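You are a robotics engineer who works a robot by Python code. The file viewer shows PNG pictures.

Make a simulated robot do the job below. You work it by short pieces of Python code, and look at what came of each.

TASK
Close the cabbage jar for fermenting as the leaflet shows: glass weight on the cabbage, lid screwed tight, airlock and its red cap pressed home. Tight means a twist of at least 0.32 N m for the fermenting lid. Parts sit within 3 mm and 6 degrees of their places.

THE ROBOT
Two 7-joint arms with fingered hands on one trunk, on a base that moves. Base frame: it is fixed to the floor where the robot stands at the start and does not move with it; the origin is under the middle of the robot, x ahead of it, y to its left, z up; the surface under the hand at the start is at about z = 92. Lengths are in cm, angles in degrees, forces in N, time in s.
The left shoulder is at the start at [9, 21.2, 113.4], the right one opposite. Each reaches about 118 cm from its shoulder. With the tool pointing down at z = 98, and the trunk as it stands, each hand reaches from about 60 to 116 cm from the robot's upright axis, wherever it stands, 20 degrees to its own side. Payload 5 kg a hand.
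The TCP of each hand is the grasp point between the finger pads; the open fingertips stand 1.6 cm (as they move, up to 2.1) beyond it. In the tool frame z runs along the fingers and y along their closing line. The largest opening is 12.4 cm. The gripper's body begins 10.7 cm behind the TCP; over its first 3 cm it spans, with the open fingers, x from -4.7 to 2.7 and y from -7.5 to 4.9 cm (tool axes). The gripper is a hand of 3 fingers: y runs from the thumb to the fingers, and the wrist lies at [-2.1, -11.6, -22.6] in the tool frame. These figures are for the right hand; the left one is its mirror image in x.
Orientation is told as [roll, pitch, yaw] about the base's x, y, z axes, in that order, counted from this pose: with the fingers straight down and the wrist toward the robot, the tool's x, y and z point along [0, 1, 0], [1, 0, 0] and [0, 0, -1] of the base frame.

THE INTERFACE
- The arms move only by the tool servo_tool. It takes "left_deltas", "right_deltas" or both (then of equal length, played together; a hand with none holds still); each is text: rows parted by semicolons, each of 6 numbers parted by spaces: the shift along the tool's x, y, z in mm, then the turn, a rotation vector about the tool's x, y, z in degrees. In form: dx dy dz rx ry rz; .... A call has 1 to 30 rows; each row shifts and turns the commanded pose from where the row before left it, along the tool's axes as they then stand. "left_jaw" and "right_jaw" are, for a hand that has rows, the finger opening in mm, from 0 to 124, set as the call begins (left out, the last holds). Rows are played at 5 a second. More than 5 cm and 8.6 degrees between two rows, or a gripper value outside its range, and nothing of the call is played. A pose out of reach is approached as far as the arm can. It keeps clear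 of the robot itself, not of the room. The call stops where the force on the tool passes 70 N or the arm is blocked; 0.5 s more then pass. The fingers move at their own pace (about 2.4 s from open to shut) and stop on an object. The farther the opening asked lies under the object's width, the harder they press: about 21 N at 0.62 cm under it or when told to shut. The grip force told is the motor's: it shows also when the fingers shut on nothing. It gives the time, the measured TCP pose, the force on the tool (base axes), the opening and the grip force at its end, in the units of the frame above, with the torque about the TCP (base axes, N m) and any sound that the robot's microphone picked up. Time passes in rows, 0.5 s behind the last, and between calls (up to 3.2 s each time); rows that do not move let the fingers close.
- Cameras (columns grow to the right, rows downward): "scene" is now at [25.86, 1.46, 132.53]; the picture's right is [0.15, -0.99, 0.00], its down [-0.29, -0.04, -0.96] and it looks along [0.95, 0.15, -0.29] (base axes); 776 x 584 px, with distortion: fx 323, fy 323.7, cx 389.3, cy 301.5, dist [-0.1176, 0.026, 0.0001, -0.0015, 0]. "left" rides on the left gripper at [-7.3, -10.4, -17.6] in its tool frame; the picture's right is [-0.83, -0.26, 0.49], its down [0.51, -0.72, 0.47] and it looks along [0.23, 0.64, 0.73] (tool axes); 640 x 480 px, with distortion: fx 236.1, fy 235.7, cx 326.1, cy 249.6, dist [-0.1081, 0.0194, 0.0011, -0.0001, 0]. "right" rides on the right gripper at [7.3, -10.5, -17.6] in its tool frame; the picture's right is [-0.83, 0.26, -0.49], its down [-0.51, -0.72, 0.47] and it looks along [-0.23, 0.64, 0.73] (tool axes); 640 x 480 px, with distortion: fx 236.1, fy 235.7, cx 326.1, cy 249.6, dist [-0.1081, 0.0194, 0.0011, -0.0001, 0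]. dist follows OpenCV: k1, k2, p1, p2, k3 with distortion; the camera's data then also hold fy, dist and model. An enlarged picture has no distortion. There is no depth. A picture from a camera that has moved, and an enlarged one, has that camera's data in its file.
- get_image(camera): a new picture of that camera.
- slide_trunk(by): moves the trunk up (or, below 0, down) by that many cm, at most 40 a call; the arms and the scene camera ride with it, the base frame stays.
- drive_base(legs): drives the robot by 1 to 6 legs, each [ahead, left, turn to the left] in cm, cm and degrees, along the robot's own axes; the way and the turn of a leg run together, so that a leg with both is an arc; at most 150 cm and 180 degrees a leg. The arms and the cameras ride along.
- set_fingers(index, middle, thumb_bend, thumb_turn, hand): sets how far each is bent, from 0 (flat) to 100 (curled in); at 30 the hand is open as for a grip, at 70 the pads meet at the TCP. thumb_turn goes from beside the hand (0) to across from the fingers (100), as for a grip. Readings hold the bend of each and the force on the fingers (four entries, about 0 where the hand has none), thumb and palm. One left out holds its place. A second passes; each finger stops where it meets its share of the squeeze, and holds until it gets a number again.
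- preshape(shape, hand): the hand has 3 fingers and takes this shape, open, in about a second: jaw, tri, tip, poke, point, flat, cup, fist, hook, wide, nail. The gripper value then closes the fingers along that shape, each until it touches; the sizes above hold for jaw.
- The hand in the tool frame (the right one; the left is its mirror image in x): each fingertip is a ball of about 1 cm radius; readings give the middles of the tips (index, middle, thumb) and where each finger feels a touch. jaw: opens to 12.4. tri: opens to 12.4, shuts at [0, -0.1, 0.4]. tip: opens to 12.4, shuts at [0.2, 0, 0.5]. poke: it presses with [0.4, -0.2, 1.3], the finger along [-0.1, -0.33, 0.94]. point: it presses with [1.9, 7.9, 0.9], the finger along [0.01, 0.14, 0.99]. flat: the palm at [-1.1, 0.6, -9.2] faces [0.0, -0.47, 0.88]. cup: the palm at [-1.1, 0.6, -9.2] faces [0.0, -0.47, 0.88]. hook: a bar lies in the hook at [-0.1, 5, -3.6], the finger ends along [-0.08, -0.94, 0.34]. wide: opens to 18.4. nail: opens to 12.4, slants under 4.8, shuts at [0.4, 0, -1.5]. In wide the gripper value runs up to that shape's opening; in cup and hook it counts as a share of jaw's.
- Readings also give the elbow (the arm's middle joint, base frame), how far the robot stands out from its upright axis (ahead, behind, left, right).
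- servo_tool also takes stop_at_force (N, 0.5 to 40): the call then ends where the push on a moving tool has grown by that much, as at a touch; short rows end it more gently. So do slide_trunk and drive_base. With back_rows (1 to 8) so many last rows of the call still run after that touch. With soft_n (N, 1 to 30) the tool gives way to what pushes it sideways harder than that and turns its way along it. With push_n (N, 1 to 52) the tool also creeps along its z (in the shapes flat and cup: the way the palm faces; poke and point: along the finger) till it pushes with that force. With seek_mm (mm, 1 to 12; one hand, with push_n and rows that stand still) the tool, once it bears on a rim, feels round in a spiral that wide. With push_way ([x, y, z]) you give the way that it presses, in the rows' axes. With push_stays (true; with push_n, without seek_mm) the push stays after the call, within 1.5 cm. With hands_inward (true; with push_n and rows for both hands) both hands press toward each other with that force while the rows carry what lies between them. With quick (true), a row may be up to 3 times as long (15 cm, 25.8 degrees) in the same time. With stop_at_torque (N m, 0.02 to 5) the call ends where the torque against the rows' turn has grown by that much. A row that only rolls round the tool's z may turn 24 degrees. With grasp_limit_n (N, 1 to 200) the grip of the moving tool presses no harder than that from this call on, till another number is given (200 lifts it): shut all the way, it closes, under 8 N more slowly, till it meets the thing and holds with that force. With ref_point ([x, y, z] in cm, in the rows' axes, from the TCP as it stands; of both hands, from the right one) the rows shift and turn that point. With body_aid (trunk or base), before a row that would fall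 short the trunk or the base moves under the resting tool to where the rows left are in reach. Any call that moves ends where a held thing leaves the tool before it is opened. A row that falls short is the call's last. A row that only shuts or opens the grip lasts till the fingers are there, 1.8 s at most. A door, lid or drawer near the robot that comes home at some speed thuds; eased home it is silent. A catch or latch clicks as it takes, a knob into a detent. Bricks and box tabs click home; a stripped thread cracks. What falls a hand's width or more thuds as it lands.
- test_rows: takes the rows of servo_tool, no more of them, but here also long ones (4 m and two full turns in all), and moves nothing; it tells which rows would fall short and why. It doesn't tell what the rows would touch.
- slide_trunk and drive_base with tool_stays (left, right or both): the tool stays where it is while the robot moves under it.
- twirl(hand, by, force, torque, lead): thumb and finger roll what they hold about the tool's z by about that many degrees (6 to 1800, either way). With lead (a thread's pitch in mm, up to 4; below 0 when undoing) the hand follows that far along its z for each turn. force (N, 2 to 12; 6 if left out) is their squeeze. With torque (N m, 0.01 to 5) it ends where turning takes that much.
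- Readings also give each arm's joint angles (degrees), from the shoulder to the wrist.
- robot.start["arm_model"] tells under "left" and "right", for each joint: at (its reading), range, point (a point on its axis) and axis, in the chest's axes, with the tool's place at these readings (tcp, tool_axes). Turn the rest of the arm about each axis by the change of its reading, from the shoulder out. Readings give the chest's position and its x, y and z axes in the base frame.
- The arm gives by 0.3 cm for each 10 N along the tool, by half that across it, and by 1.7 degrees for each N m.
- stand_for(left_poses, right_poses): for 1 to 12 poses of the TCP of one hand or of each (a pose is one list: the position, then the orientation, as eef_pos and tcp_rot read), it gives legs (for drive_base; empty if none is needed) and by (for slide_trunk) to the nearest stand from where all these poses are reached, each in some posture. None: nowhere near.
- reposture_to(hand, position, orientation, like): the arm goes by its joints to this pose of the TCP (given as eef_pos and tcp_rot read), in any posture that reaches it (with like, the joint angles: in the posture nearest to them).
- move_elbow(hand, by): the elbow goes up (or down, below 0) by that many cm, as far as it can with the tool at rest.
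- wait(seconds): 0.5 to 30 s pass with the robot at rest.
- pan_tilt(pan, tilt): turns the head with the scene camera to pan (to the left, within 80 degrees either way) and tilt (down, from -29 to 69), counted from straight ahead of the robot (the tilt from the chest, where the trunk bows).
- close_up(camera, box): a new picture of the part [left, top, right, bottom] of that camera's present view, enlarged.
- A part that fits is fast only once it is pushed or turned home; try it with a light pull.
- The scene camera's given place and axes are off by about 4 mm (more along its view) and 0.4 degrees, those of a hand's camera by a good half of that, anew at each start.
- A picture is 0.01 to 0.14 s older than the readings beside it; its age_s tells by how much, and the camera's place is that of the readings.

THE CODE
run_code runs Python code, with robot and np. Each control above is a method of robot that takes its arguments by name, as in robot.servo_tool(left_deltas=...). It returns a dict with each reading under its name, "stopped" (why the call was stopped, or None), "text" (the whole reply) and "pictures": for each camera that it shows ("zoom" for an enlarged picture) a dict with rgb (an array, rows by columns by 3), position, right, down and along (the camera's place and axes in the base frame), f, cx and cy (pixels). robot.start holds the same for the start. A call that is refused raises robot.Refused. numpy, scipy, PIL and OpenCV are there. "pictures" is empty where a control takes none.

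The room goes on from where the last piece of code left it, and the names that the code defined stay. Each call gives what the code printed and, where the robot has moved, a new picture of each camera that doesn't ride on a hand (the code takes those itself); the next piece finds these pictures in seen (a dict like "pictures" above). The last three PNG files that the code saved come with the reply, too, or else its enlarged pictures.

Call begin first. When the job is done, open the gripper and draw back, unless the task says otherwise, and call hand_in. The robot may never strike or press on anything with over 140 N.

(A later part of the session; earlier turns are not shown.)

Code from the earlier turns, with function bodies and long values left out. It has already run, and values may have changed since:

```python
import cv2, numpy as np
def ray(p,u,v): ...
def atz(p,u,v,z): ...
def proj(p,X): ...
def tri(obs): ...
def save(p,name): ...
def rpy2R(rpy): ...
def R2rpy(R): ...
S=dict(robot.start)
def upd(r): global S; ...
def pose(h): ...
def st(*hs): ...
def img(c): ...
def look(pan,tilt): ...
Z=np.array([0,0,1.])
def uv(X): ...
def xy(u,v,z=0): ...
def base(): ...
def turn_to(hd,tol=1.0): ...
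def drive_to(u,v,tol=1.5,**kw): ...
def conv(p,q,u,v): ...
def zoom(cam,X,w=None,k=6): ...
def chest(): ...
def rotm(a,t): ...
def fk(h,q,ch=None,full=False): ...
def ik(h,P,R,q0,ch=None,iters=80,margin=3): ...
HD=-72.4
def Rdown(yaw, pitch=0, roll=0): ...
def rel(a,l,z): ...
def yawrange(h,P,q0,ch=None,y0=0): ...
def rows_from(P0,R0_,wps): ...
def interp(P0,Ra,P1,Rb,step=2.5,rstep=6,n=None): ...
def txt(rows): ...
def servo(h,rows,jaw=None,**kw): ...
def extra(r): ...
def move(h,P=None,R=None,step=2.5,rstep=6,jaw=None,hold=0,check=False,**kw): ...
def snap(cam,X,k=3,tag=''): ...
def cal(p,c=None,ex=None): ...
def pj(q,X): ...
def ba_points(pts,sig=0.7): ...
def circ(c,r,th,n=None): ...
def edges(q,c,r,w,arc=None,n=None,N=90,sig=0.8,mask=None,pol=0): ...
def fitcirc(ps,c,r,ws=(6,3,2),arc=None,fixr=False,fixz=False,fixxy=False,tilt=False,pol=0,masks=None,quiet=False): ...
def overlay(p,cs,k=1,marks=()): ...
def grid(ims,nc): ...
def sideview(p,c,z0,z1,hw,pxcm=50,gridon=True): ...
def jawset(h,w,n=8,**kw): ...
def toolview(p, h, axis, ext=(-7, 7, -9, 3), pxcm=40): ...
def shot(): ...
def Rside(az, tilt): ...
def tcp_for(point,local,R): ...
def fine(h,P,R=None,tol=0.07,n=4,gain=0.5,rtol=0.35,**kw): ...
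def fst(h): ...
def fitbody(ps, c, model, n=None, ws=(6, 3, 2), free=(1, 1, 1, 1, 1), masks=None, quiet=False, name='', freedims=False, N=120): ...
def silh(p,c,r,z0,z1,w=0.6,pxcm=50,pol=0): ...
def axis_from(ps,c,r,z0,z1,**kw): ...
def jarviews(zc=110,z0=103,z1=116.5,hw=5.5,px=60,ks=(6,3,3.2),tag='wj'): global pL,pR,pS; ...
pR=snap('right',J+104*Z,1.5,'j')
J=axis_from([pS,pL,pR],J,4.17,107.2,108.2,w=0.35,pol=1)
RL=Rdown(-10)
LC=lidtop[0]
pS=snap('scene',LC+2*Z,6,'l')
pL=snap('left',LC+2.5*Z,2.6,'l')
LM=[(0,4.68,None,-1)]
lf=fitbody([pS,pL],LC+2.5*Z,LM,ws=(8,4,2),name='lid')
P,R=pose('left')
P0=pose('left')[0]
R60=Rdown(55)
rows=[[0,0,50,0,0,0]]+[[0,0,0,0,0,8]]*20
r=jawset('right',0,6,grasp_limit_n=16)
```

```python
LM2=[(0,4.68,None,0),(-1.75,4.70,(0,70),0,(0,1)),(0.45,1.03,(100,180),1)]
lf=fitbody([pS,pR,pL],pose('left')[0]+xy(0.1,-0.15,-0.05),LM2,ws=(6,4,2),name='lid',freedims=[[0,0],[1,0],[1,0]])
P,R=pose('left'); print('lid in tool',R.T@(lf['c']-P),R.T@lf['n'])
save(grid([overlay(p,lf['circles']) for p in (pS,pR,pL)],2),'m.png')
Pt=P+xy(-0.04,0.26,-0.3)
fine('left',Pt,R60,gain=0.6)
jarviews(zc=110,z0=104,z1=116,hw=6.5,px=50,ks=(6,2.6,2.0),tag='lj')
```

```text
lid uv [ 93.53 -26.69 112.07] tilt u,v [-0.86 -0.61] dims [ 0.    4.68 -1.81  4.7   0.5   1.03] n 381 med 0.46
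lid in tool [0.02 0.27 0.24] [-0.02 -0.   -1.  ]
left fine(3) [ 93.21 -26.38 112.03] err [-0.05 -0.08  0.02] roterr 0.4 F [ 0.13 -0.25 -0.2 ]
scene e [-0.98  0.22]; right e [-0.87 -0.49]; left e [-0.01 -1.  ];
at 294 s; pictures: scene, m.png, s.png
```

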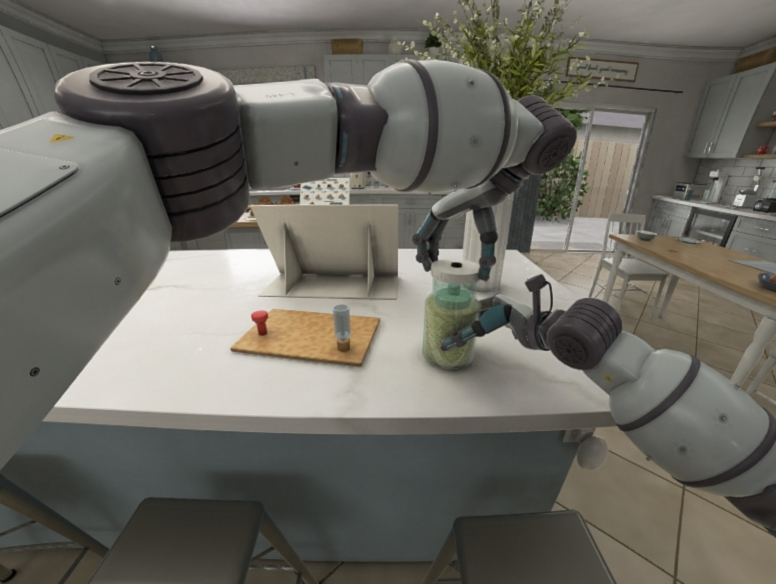

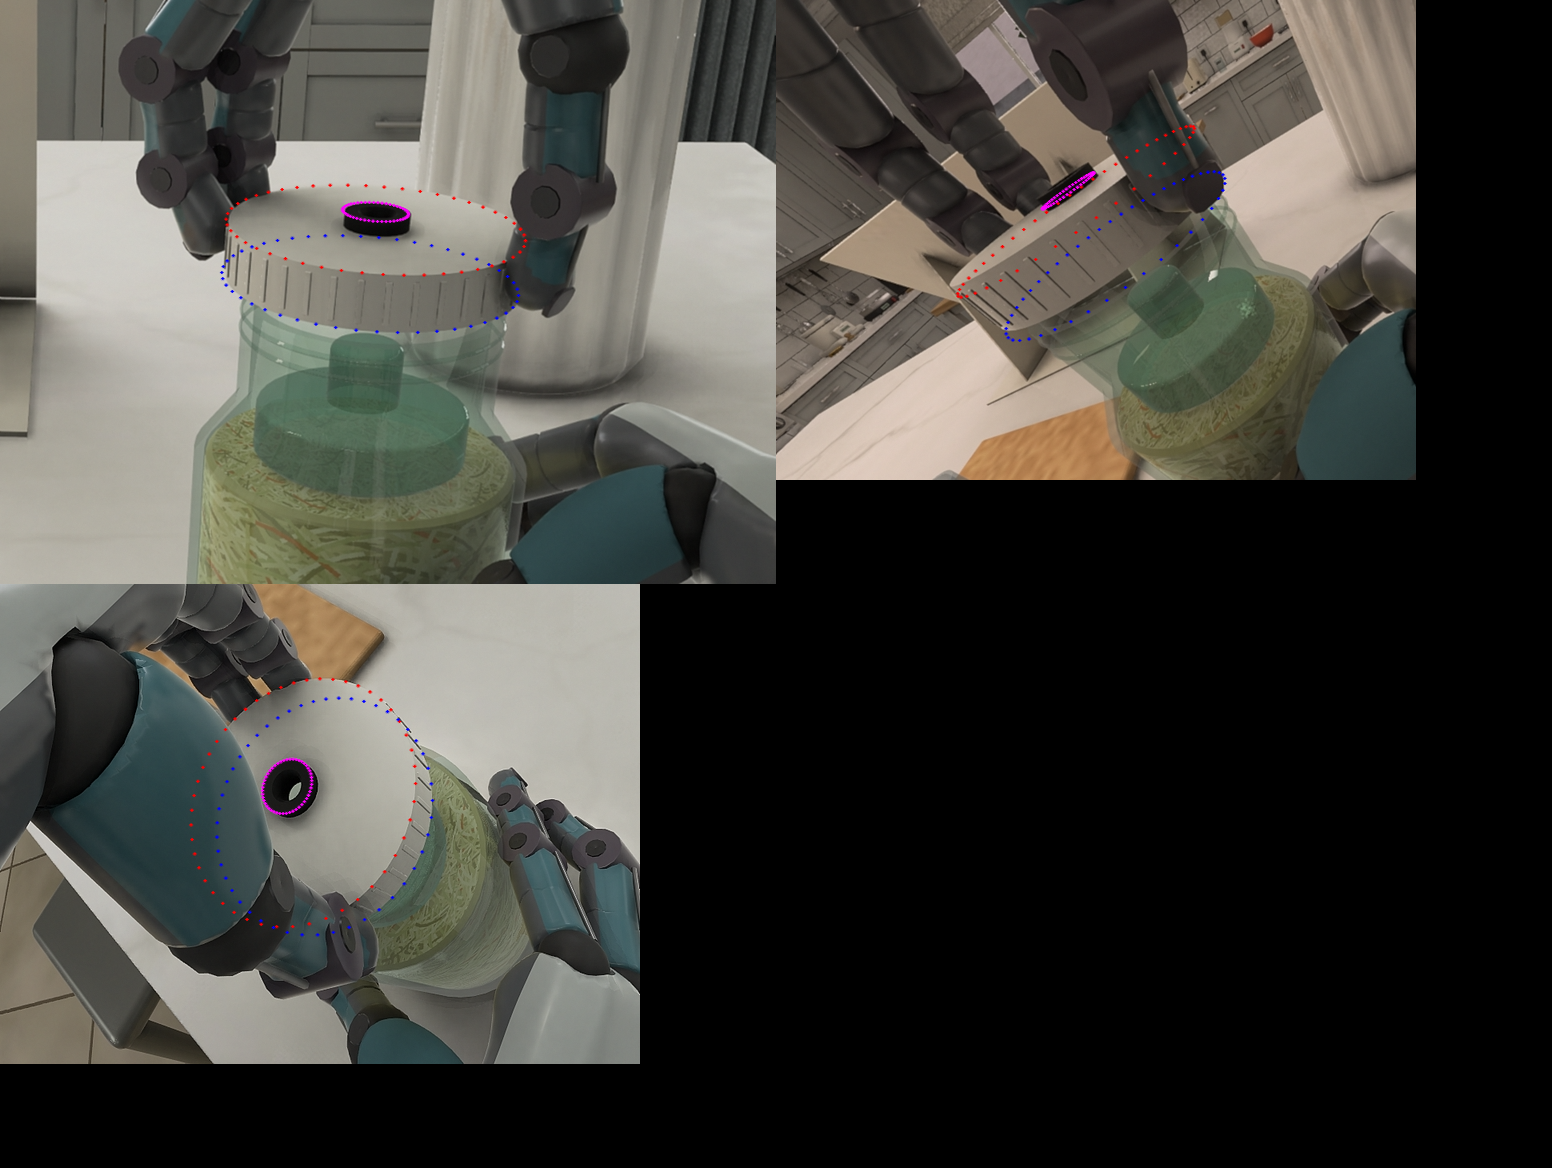

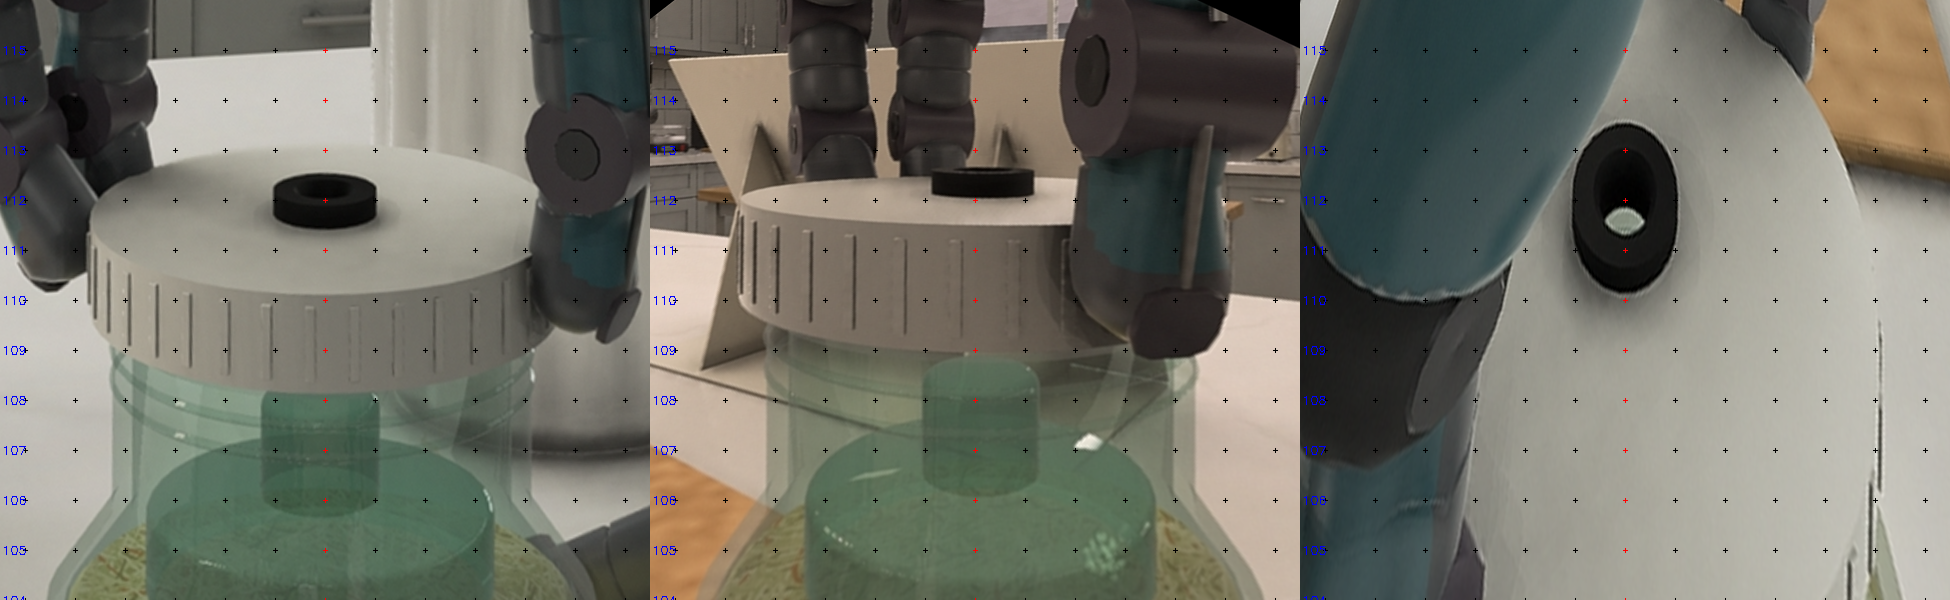

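```python
r=servo('left',[[0,0,1.2,0,0,0]]*18,stop_at_force=5); print(r['stopped'],extra(r)); st('left','right'); print(uv(S['left_eef_pos'])); fst('left')
jarviews(zc=110,z0=104,z1=116,hw=6.5,px=50,ks=(6,2.6,2.0),tag='lj')
```

```text
stopped in row 14 (left hand): the force on the tool changed by as much as was asked; the commanded pose now lies on the row's line, as far along as the tool got []
t 297.0 stopped: stopped in row 14 (left hand): the force on the tool changed by as much as was asked; the commanded pose now lies on the row's line, as far along as the tool got base [84.34, 86.12, -72.7] out [91.0, 28.9, 27.9, 65.4] trunk [-32.8, 23.6]
  left pos [96.83, 3.21, 110.88] rot [-0.4, -0.1, -17.3] F [0.3, -0.3, 1.2] T [-0.02, -0.01, 0.0] w 8.73 g 12.3
    q [146.3, 0.0, -99.5, 67.4, 81.3, -108.1, 115.3] elb [117.08, 40.69, 131.27] ff [5.3, 5.8, 0.1, 0.0, 10.7, 0.0]
  right pos [96.09, 3.17, 98.81] rot [60.3, 0.3, -92.8] F [-1.4, -0.9, 0.6] T [0.12, -0.01, 0.04] w 11.39 g 16.2
    q [76.7, 48.6, -35.4, 113.2, -132.2, 50.4, -89.2] elb [40.96, 37.75, 91.45] ff [10.7, 4.6, 0.0, 0.0, 15.2, 0.1]
[ 93.27 -26.22 110.88]
left [[-1.21, 5.29, 0.54], [1.17, 5.27, 0.57], [-0.04, -5.34, 0.41]] [42.0, 42.0, 42.0, 99.0] ff [5.3, 5.8, 0.1, 0.0, 10.7, 0.0] touch [[-1.19, 4.62, 0.49], [0.98, 4.55, 0.46], [0.02, -4.48, 0.34]] g 12.3 w 8.73
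scene e [-0.98  0.22]; right e [-0.87 -0.49]; left e [-0.02 -1.  ];
at 297 s; pictures: scene, s.png
```

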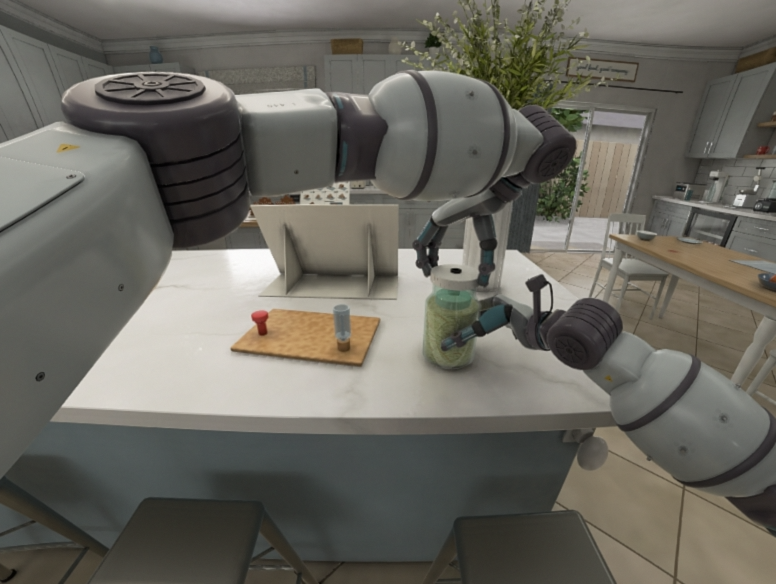

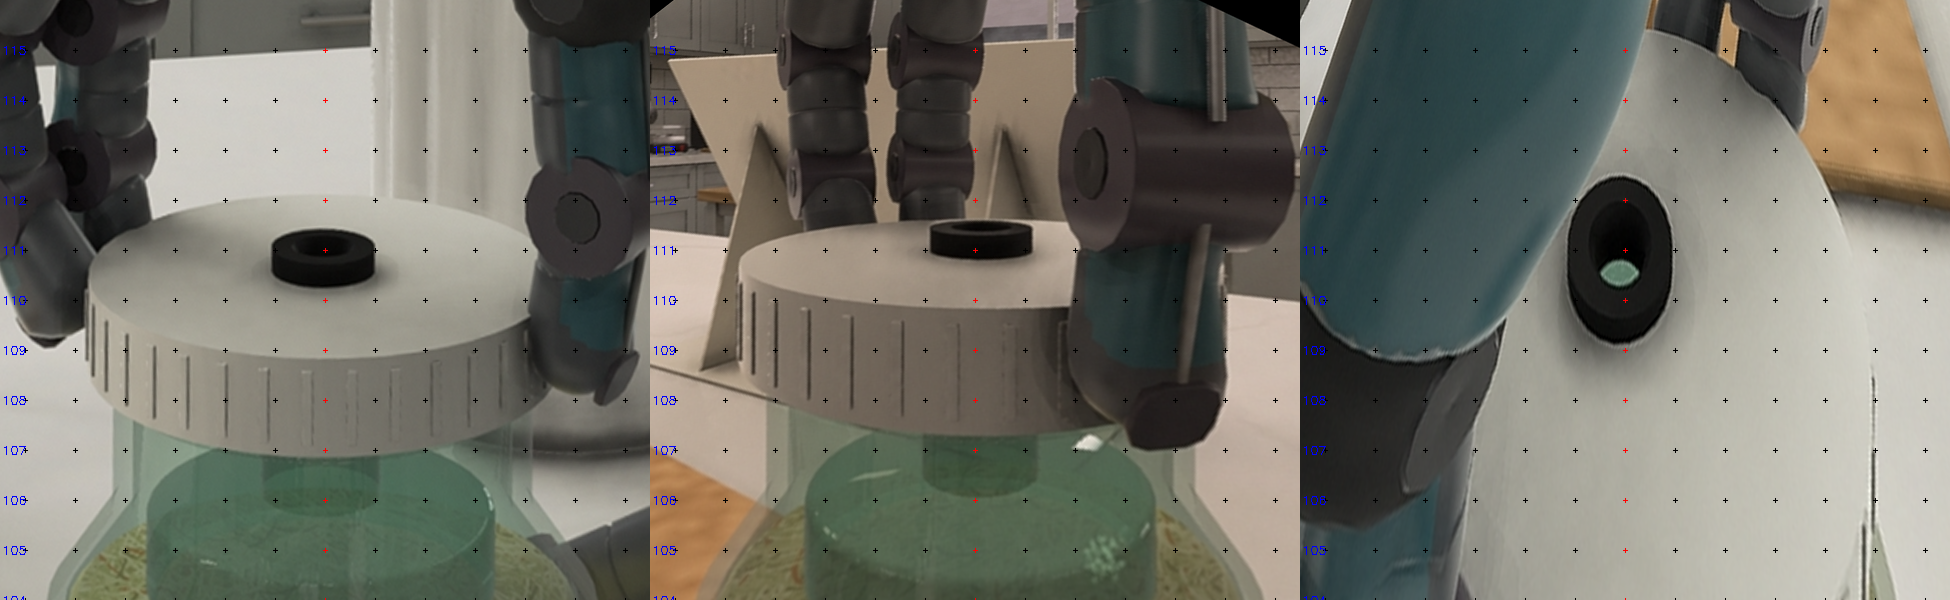

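```python
def yawrel(h='left'): return (S[h+'_tcp_rot'][2]-HD+180)%360-180
def tst(r=None):
    print('yaw %.1f'%yawrel(),'pos',uv(S['left_eef_pos']),'rp',S['left_tcp_rot'][:2],'F',uv(S['left_wrist_force']),'T',S['left_ft_torque'],'| R F',uv(S['right_wrist_force']),'T',S['right_ft_torque'],'ff',S['left_finger forces'][:2],S['left_finger forces'][4], '' if r is None else (r['stopped'],extra(r)))
tst()
for i in range(2):
    r=servo('left',[[0,0,0,0,0,3]]*10,push_n=4,stop_at_torque=0.25,ref_point=[0.0,0.15,0.0]); tst(r)
    if r['stopped']: break
jarviews(zc=110,z0=104,z1=116,hw=6.5,px=50,ks=(6,2.6,2.0),tag='lj')
```

```text
yaw 55.1 pos [ 93.27 -26.22 110.88] rp [-0.4, -0.1] F [ 0.2  -0.38  1.2 ] T [-0.02, -0.01, 0.0] | R F [-1.61 -0.43  0.6 ] T [0.12, -0.01, 0.04] ff [5.3, 5.8] 10.7 
yaw 25.7 pos [ 93.34 -26.19 110.72] rp [-0.1, -0.2] F [ 2.58 -1.45  3.4 ] T [0.0, -0.01, 0.07] | R F [-0.95 -2.01  0.8 ] T [-0.04, -0.05, 0.02] ff [5.6, 6.6] 10.3 (None, [])
yaw -4.7 pos [ 93.36 -26.34 110.67] rp [-0.2, -0.3] F [ 1.44 -1.09  2.9 ] T [-0.05, -0.06, 0.04] | R F [-2.01 -1.04 -0.2 ] T [0.06, -0.06, -0.05] ff [5.9, 7.6] 10.8 (None, [])
scene e [-0.98  0.22]; right e [-0.87 -0.49]; left e [-0.87 -0.5 ];
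at 302 s; pictures: scene, s.png
```

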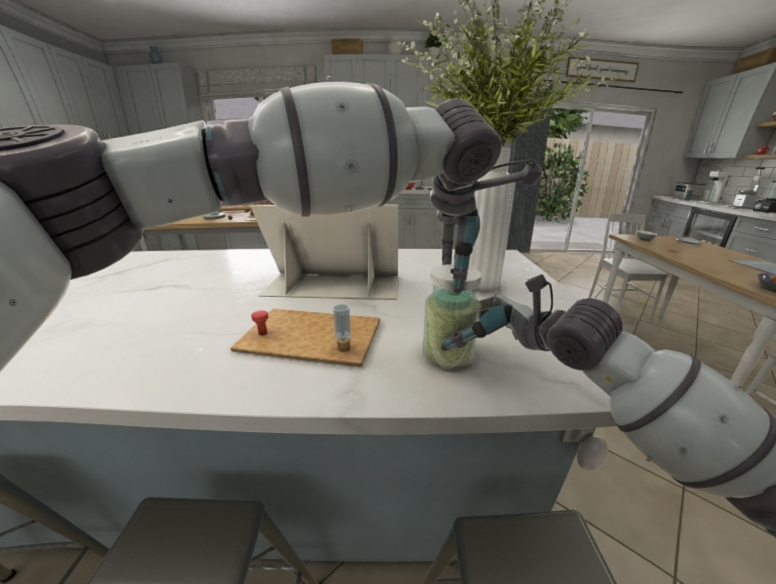

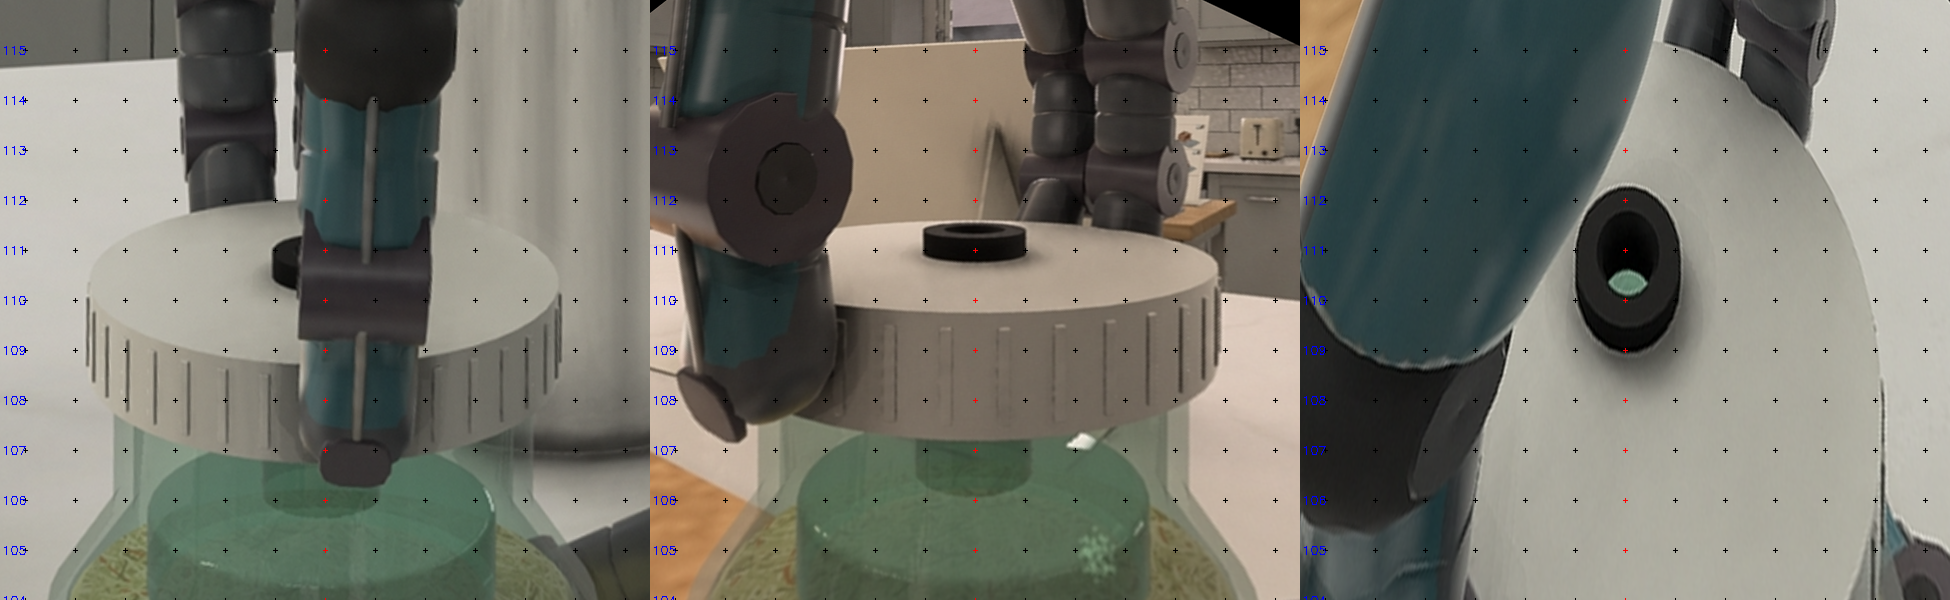

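```python
for i in range(3):
    r=servo('left',[[0,0,0,0,0,3]]*10,push_n=4,stop_at_torque=0.25,ref_point=[0.0,0.1,0.0]); tst(r)
    if r['stopped']: break
st('left')
jarviews(zc=110,z0=104,z1=116,hw=6.5,px=50,ks=(6,2.6,2.0),tag='lj')
```

```text
yaw -34.8 pos [ 93.35 -26.45 110.65] rp [0.0, -0.2] F [ 1.02 -2.42  3.9 ] T [0.03, 0.0, 0.07] | R F [0.52 0.99 0.1 ] T [-0.04, -0.03, -0.03] ff [5.7, 6.9] 10.6 (None, [])
yaw -64.5 pos [ 93.39 -26.51 110.6 ] rp [0.2, -0.5] F [-1.64 -2.52  3.  ] T [0.04, -0.04, 0.09] | R F [-0.62  1.03 -0.1 ] T [0.09, -0.01, -0.06] ff [5.8, 6.1] 10.0 (None, [])
yaw -94.6 pos [ 93.33 -26.55 110.49] rp [0.4, -0.3] F [-0.09 -2.59  3.8 ] T [0.0, -0.07, 0.07] | R F [-0.63  2.3   1.  ] T [0.03, -0.02, -0.07] ff [5.0, 6.0] 10.3 (None, [])
t 309.4 stopped: None base [84.34, 86.12, -72.7] out [92.0, 28.9, 37.2, 65.4] trunk [-32.8, 23.6]
  left pos [96.99, 2.91, 110.49] rot [0.4, -0.3, -167.0] F [0.7, -2.5, 3.8] T [0.0, -0.07, 0.07] w 8.58 g 11.8
    q [127.2, 11.9, -69.1, 61.8, 108.1, -83.0, -42.3] elb [127.48, 40.69, 117.8] ff [5.0, 6.0, 0.1, 0.1, 10.3, 0.1]
scene e [-0.98  0.22]; right e [-0.87 -0.48]; left e [-0.5   0.86];
at 309 s; pictures: scene, s.png
```

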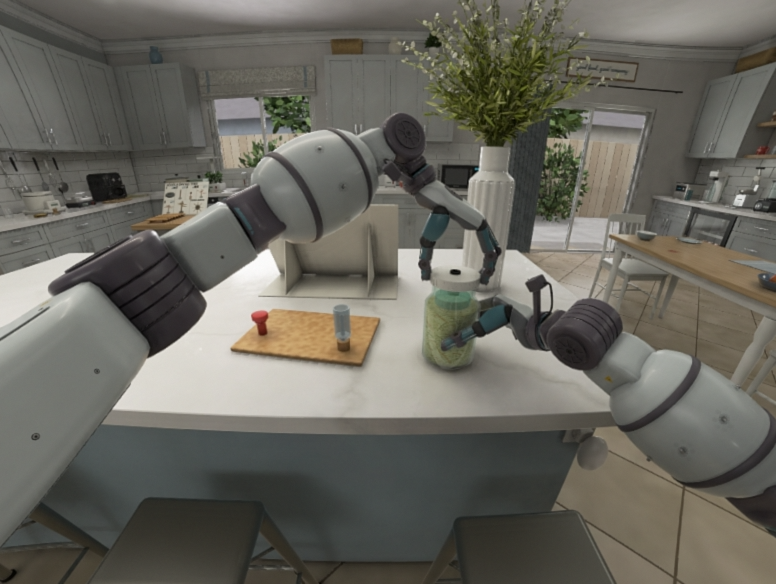

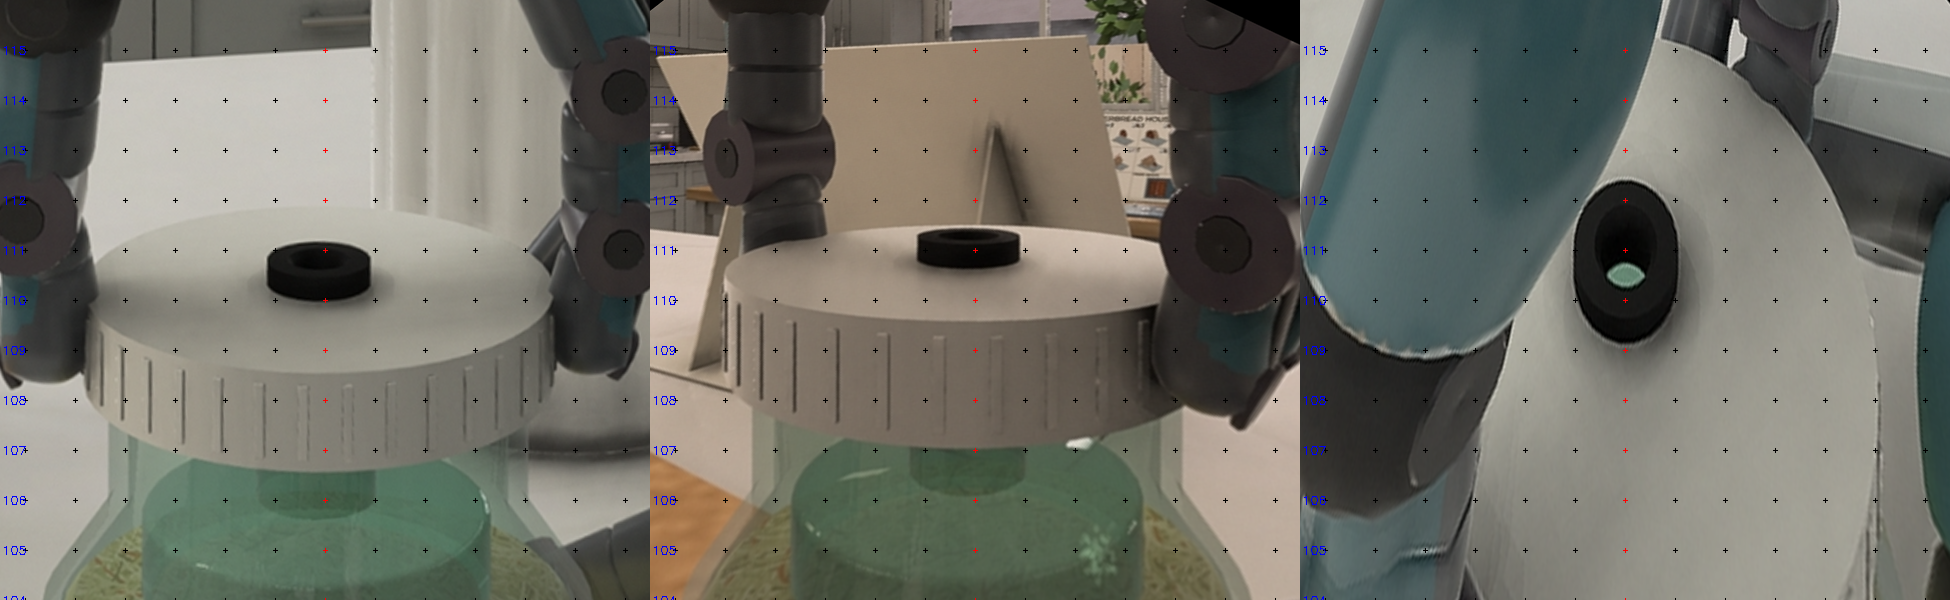

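```python
J=xy(93.42,-26.35,0)
def regrip(z,yaw=55,lim=12):
    r=jawset('left',11.4,6); fst('left')
    r=move('left',J+(z+0.6)*Z,Rdown(yaw),rstep=6,step=0.5,hold=1)
    r=move('left',J+z*Z,Rdown(yaw),step=0.3,hold=2)
    r=jawset('left',0,10,grasp_limit_n=6); r=jawset('left',0,5,grasp_limit_n=lim); fst('left'); tst(r)
regrip(110.3)
for i in range(5):
    r=servo('left',[[0,0,0,0,0,2]]*15,push_n=4,stop_at_torque=0.2); tst(r)
    if r['stopped']: break
jarviews(zc=110,z0=104,z1=116,hw=6.5,px=50,ks=(6,2.6,2.0),tag='lj')
```

```text
left [[-1.26, 6.5, 0.38], [1.27, 6.61, 0.54], [0.01, -6.81, 0.36]] [34.0, 33.0, 33.0, 98.0] ff [0.1, 0.0, 0.0, 0.0, 0.1, 0.0] touch [[-1.2, 4.6, 0.36], [0.9, 4.57, 0.53], [-0.01, -4.59, 0.33]] g 0.1 w 11.46
left at uv [ 93.47 -26.1  110.58] err [ 0.05  0.25 -0.32] roterr 0.4 F [-0.25 -0.45  0.3 ] []
left at uv [ 93.48 -26.45 110.2 ] err [ 0.06 -0.1  -0.1 ] roterr 0.3 F [ 0.38 -0.12 -0.7 ] []
left [[-1.17, 5.15, 0.5], [1.24, 5.06, 0.47], [0.03, -5.52, 0.26]] [43.0, 43.0, 42.0, 99.0] ff [4.9, 6.0, 0.1, 0.0, 12.1, 0.0] touch [[-0.94, 4.45, 0.51], [1.21, 4.37, 0.44], [0.04, -4.68, 0.22]] g 12.5 w 8.52
yaw 55.1 pos [ 93.46 -26.43 110.17] rp [0.1, -0.3] F [-1.34  0.74 -0.8 ] T [-0.04, -0.05, -0.02] | R F [ 0.11 -0.98 -0.5 ] T [-0.04, 0.0, -0.05] ff [4.9, 6.0] 12.1 (None, [])
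yaw 25.3 pos [ 93.47 -26.6  110.13] rp [0.2, 0.0] F [ 0.12 -1.61  2.6 ] T [-0.07, 0.02, 0.02] | R F [-2.39 -0.6   0.2 ] T [-0.1, -0.02, -0.07] ff [5.7, 7.0] 11.7 (None, [])
yaw -4.6 pos [ 93.44 -26.46 110.22] rp [0.4, -0.2] F [-0.34 -3.04  4.6 ] T [-0.01, -0.01, 0.08] | R F [-2.42  0.98  0.  ] T [-0.18, 0.0, -0.09] ff [6.6, 7.5] 11.1 (None, [])
yaw -34.6 pos [ 93.48 -26.47 110.13] rp [0.4, -0.2] F [ 0.31 -1.67  3.8 ] T [-0.02, 0.0, 0.07] | R F [-1.35  1.69  0.2 ] T [-0.07, -0.02, -0.07] ff [6.0, 7.3] 11.3 (None, [])
yaw -64.6 pos [ 93.38 -26.44 110.01] rp [0.3, -0.1] F [-1.33 -1.89  2.9 ] T [0.02, -0.01, 0.07] | R F [ 1.01  2.51 -0.3 ] T [-0.09, -0.03, -0.04] ff [6.1, 7.6] 11.3 (None, [])
yaw -94.6 pos [ 93.45 -26.54 109.88] rp [0.2, 0.0] F [-1.57 -2.65  2.8 ] T [-0.02, -0.04, 0.06] | R F [ 0.54  2.03 -0.1 ] T [-0.07, 0.02, -0.04] ff [5.6, 7.4] 11.4 (None, [])
scene e [-0.98  0.22]; right e [-0.87 -0.49]; left e [-0.5   0.86];
at 340 s; pictures: scene, s.png
```

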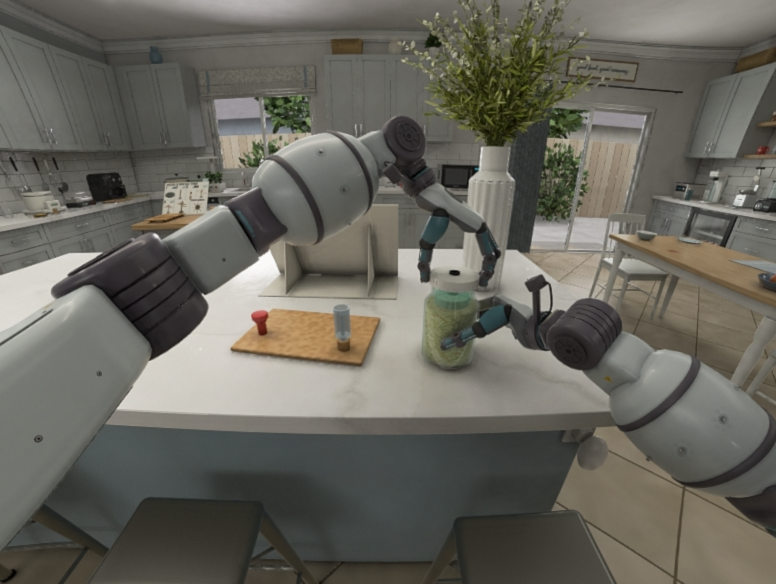

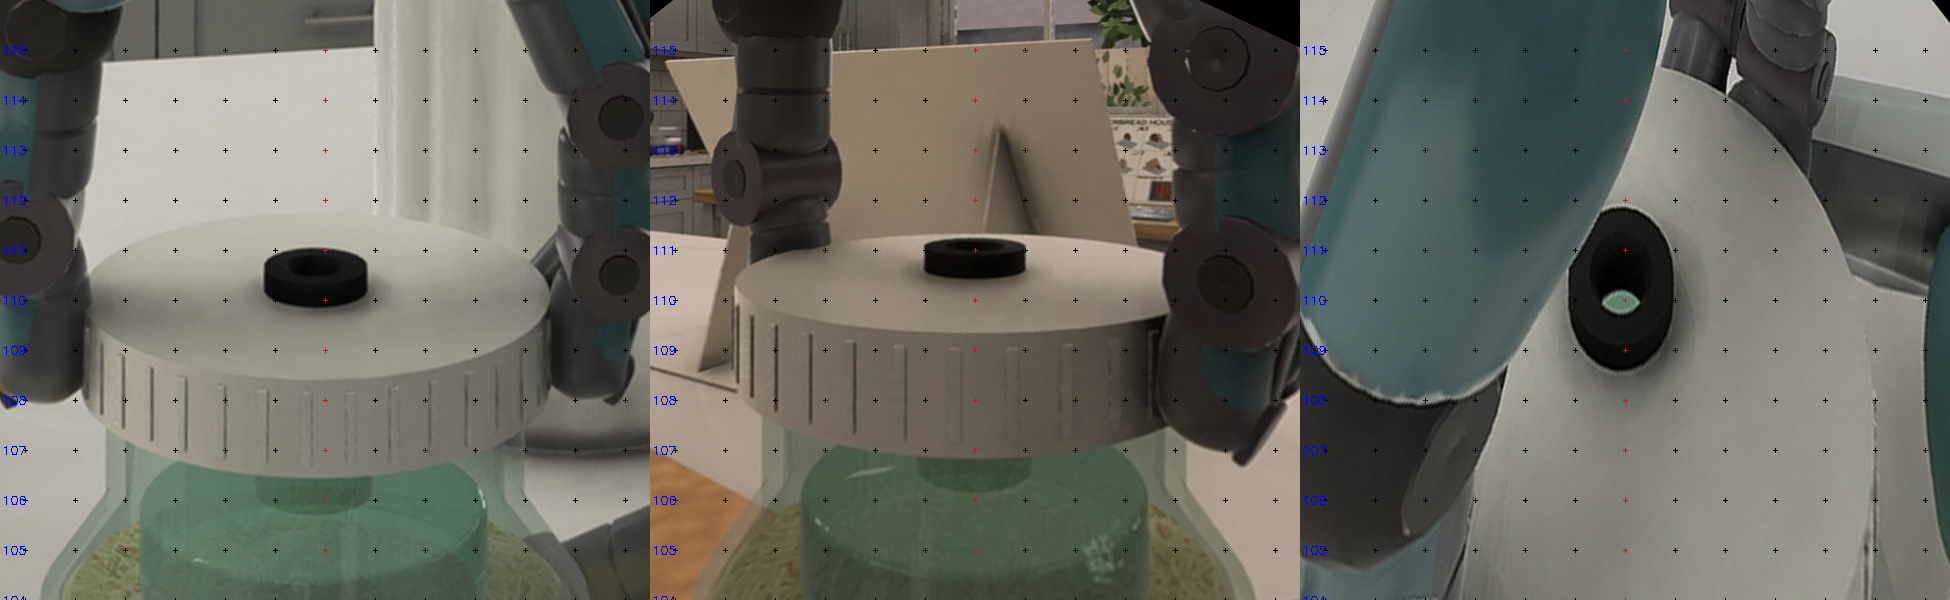

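```python
J=xy(93.5,-26.38,0)
regrip(110.15)
fst('right')
for i in range(5):
    r=servo('left',[[0,0,0,0,0,1.5]]*20,push_n=4,stop_at_torque=0.2); tst(r)
    if r['stopped']: break
jarviews(zc=110,z0=104,z1=116,hw=6.5,px=50,ks=(6,2.6,2.0),tag='lj')
```

```text
left [[-1.2, 6.63, 0.49], [1.25, 6.68, 0.41], [0.12, -6.86, 0.29]] [33.0, 33.0, 34.0, 98.0] ff [0.0, 0.1, 0.0, 0.1, 0.0, 0.1] touch [[-0.85, 4.64, 0.55], [1.16, 4.49, 0.56], [0.09, -4.56, 0.31]] g 0.1 w 11.29
left at uv [ 93.45 -26.14 110.53] err [-0.05  0.24 -0.22] roterr 0.6 F [ 0.98 -0.21 -0.2 ] []
left at uv [ 93.5  -26.64 110.21] err [ 0.   -0.26  0.06] roterr 0.3 F [ 0.13 -0.25  0.2 ] []
left [[-1.23, 5.06, 0.54], [1.21, 5.05, 0.5], [0.04, -5.6, 0.28]] [44.0, 44.0, 43.0, 99.0] ff [5.8, 6.0, 0.0, 0.0, 12.0, 0.0] touch [[-0.99, 4.37, 0.54], [1.09, 4.28, 0.48], [0.17, -4.77, 0.23]] g 12.1 w 8.31
yaw 54.9 pos [ 93.47 -26.6  110.16] rp [0.3, 0.1] F [-0.23  0.6   0.  ] T [-0.01, -0.02, -0.02] | R F [-0.24  1.23  2.1 ] T [0.06, 0.0, -0.04] ff [5.8, 6.0] 12.0 (None, [])
right [[0.86, 6.73, 0.49], [-1.61, 6.05, 0.65], [0.01, -6.29, 0.34]] [32.0, 37.0, 35.0, 98.0] ff [8.6, 5.2, 0.0, 0.0, 13.5, 0.1] touch [[1.08, 5.16, -1.41], [-1.51, 5.37, 0.57], [0.07, -5.36, 0.64]] g 16.2 w 11.09
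yaw 25.1 pos [ 93.45 -26.52 109.93] rp [0.3, 0.2] F [-0.76 -2.38  4.  ] T [0.09, 0.03, 0.07] | R F [-0.89  0.18  0.2 ] T [-0.01, -0.04, 0.0] ff [6.4, 6.6] 11.8 (None, [])
yaw -4.4 pos [ 93.46 -26.52 109.91] rp [-0.1, -0.2] F [-0.42 -1.33  3.4 ] T [-0.03, 0.02, 0.06] | R F [-0.49  1.1  -0.7 ] T [0.0, 0.0, -0.04] ff [6.2, 6.4] 11.5 (None, [])
yaw -34.9 pos [ 93.53 -26.42 109.86] rp [-0.1, -0.1] F [-3.01 -1.88  4.8 ] T [-0.11, 0.02, 0.09] | R F [ 0.35  2.09 -0.1 ] T [-0.04, -0.04, -0.07] ff [6.6, 7.5] 11.0 (None, [])
yaw -64.9 pos [ 93.49 -26.39 109.82] rp [-0.1, -0.1] F [-3.04 -1.66  3.9 ] T [0.02, 0.01, 0.07] | R F [1.31 1.47 0.9 ] T [0.07, -0.01, 0.0] ff [7.4, 8.0] 11.5 (None, [])
yaw -79.3 pos [ 93.37 -26.53 109.81] rp [0.1, -0.3] F [-1.76 -0.91  0.8 ] T [0.01, -0.06, 0.22] | R F [1.5 1.1 0.8] T [0.02, -0.05, -0.12] ff [6.7, 6.7] 11.8 ('stopped in row 11 (left hand): the torque grew by the amount asked; the commanded pose is now the measured one', [])
scene e [-0.98  0.21]; right e [-0.87 -0.49]; left e [-0.72  0.7 ];
at 375 s; pictures: scene, s.png
```

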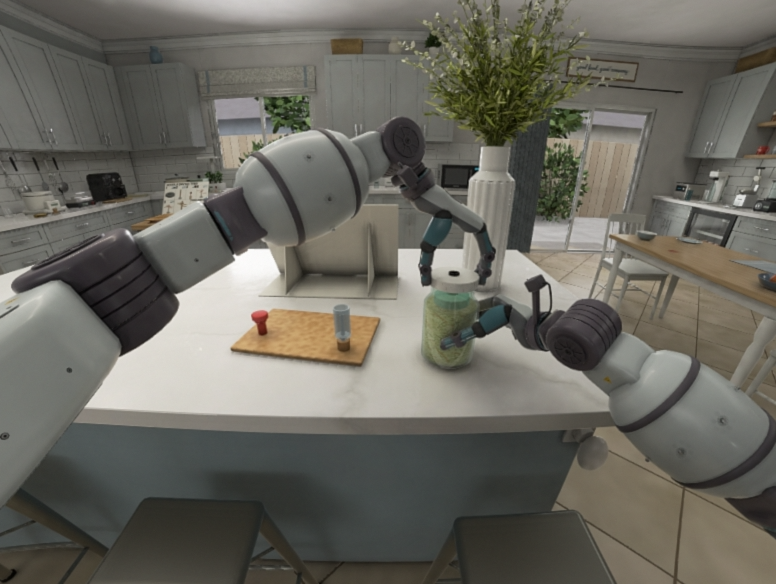

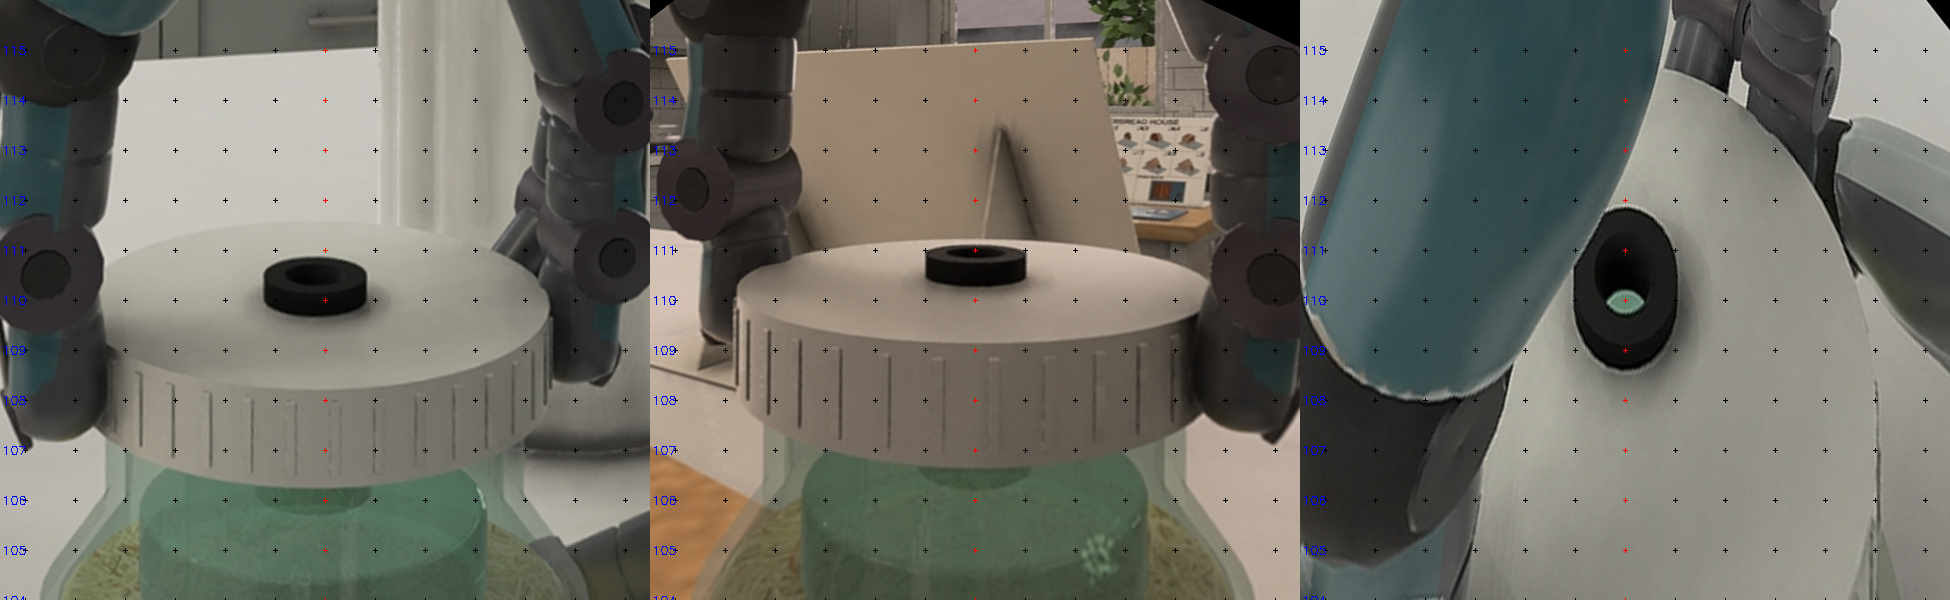

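```python
def meanT(n=4):
    T=[];TR=[]
    for i in range(n):
        upd(robot.wait(seconds=0.5)); T.append(S['left_ft_torque']); TR.append(S['right_ft_torque'])
    return np.mean(T,0),np.mean(TR,0)
r=jawset('left',0,4,grasp_limit_n=16); tst(r)
for i in range(10):
    r=servo('left',[[0,0,0,0,0,0.5]]*4,stop_at_torque=0.25); tst(r)
    T,TR=meanT(3); print('   mean Tz %.3f right %.3f'%(T[2],TR[2]))
    if r['stopped'] or T[2]>0.46: break
fst('left'); fst('right')
```

```text
yaw -79.3 pos [ 93.37 -26.52 109.81] rp [0.1, -0.2] F [-1.9  -0.03 -0.2 ] T [0.0, -0.05, 0.2] | R F [1.83 0.47 1.1 ] T [0.0, -0.03, -0.11] ff [7.9, 8.4] 14.6 (None, [])
yaw -80.7 pos [ 93.4  -26.51 109.8 ] rp [0.1, -0.2] F [-3.82 -0.47  2.1 ] T [-0.02, 0.03, 0.31] | R F [ 0.8   1.85 -0.4 ] T [0.01, -0.04, -0.16] ff [8.6, 9.2] 14.3 (None, [])
   mean Tz 0.310 right -0.137
yaw -82.9 pos [ 93.4  -26.53 109.81] rp [0.1, 0.0] F [-3.07  2.55  1.8 ] T [0.01, -0.06, 0.33] | R F [ 1.21 -0.8  -0.1 ] T [0.08, -0.06, -0.16] ff [8.4, 8.8] 15.7 (None, [])
   mean Tz 0.353 right -0.183
yaw -84.6 pos [ 93.41 -26.51 109.82] rp [0.1, 0.0] F [-2.25  0.5  -0.2 ] T [0.01, -0.09, 0.44] | R F [ 1.06  1.03 -0.2 ] T [0.1, -0.08, -0.22] ff [8.1, 9.1] 15.8 (None, [])
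   mean Tz 0.377 right -0.223
yaw -86.7 pos [ 93.37 -26.49 109.82] rp [0.0, 0.0] F [-0.16 -0.16 -0.7 ] T [0.01, -0.08, 0.41] | R F [1.73 0.82 0.8 ] T [0.07, -0.05, -0.23] ff [7.2, 8.2] 16.3 (None, [])
   mean Tz 0.410 right -0.227
yaw -89.0 pos [ 93.43 -26.42 109.88] rp [0.2, 0.0] F [0.53 2.98 0.7 ] T [0.02, -0.14, 0.48] | R F [2.31 0.   1.  ] T [0.04, -0.02, -0.22] ff [7.6, 8.6] 16.8 (None, [])
   mean Tz 0.487 right -0.227
left [[-1.33, 5.03, 0.51], [1.23, 5.16, 0.51], [0.01, -5.49, 0.42]] [43.0, 44.0, 42.0, 99.0] ff [7.7, 8.8, 0.1, 0.0, 16.3, 0.0] touch [[-1.07, 4.44, 0.48], [1.08, 4.38, 0.53], [0.11, -4.74, 0.3]] g 15.9 w 8.54
right [[0.72, 6.73, 0.52], [-1.55, 6.06, 0.52], [-0.06, -6.24, 0.43]] [32.0, 37.0, 35.0, 98.0] ff [8.5, 5.4, 0.0, 0.0, 13.7, 0.1] touch [[1.08, 5.27, -1.17], [-1.46, 5.33, 0.62], [0.01, -5.47, 0.53]] g 16.2 w 11.1
at 389 s; pictures: scene
```

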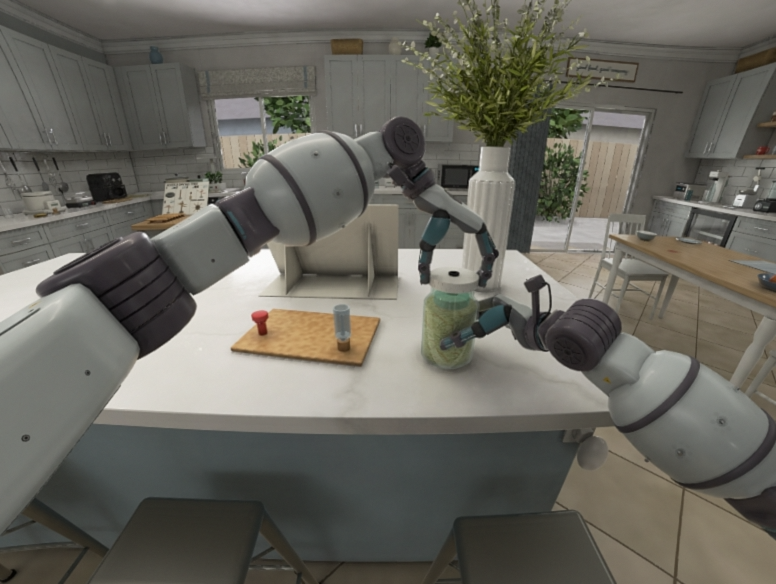

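```python
r=servo('left',[[0,0,0,0,0,0.5]]*3,stop_at_torque=0.2); tst(r)
T,TR=meanT(6); print('   mean T',T,'right',TR)
r=jawset('left',11.4,8); tst(r)
T,TR=meanT(4); print('   unloaded mean T',T,'right',TR)
r=move('left',J+121*Z,Rdown(-70),step=1.5,hold=2)
r=jawset('right',13.0,6); fst('right')
pS=snap('scene',J+104*Z,4.5,'j'); pL=snap('left',J+108*Z,3,'j'); pR=snap('right',J+107*Z,1.7,'j')
lf=fitbody([pS,pL],J+110.05*Z,[(0,4.68,None,0),(0.48,1.03,(100,180),1)],ws=(6,4,2),name='lid')
Jn=axis_from([pS,pR],J,4.17,106.3,107.0,w=0.3,pol=1)
Wc=axis_from([pS,pR],J,3.5,104.7,105.4,w=0.3,pol=1)
save(np.hstack([sideview(p,J,101,113,6.5,50) for p in (pS,pR)]),'s.png'); save(grid([overlay(p,lf['circles']) for p in (pS,pL)],2),'m.png')
```

```text
yaw -90.2 pos [ 93.43 -26.42 109.89] rp [0.1, 0.2] F [-1.26  1.66  0.8 ] T [-0.03, -0.06, 0.44] | R F [ 2.56 -0.18  0.8 ] T [0.01, 0.0, -0.21] ff [7.5, 8.8] 16.3 (None, [])
   mean T [ 0.02 -0.09  0.43] right [ 0.04 -0.05 -0.3 ]
yaw -91.0 pos [ 93.44 -26.42 109.89] rp [0.0, -0.1] F [ 0.64 -0.31 -0.1 ] T [0.0, -0.01, 0.02] | R F [1.18 1.41 0.7 ] T [0.07, -0.06, -0.25] ff [0.1, 0.0] 0.1 (None, [])
   unloaded mean T [ 0.01 -0.01  0.01] right [ 0.07 -0.06 -0.26]
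left at uv [ 93.54 -26.56 120.9 ] err [ 0.04 -0.18 -0.1 ] roterr 0.2 F [0.44 0.07 1.1 ] []
right [[0.87, 7.36, 0.19], [-1.62, 7.47, 0.28], [-0.05, -7.5, 0.0]] [30.0, 29.0, 37.0, 97.0] ff [0.0, 0.0, 0.0, 0.0, 0.0, 0.0] touch [[1.19, 5.33, -1.19], [-1.53, 5.36, 0.5], [0.04, -5.3, 0.52]] g 0.1 w 12.95
lid uv [ 93.66 -26.61 109.99] tilt u,v [-0.16  0.03] dims [0.   4.68 0.48 1.03] n 317 med 0.36
   scene e [-0.98  0.21] off -0.24 r 4.17
   right e [-0.87 -0.49] off 0.04 r 4.08
axis [ 93.66 -26.74   0.  ] res [0. 0.]
   scene e [-0.98  0.21] off -0.27 r 3.47
   right e [-0.87 -0.49] off 0.07 r 3.38
axis [ 93.67 -26.83   0.  ] res [0. 0.]
at 402 s; pictures: scene, s.png, m.png
```

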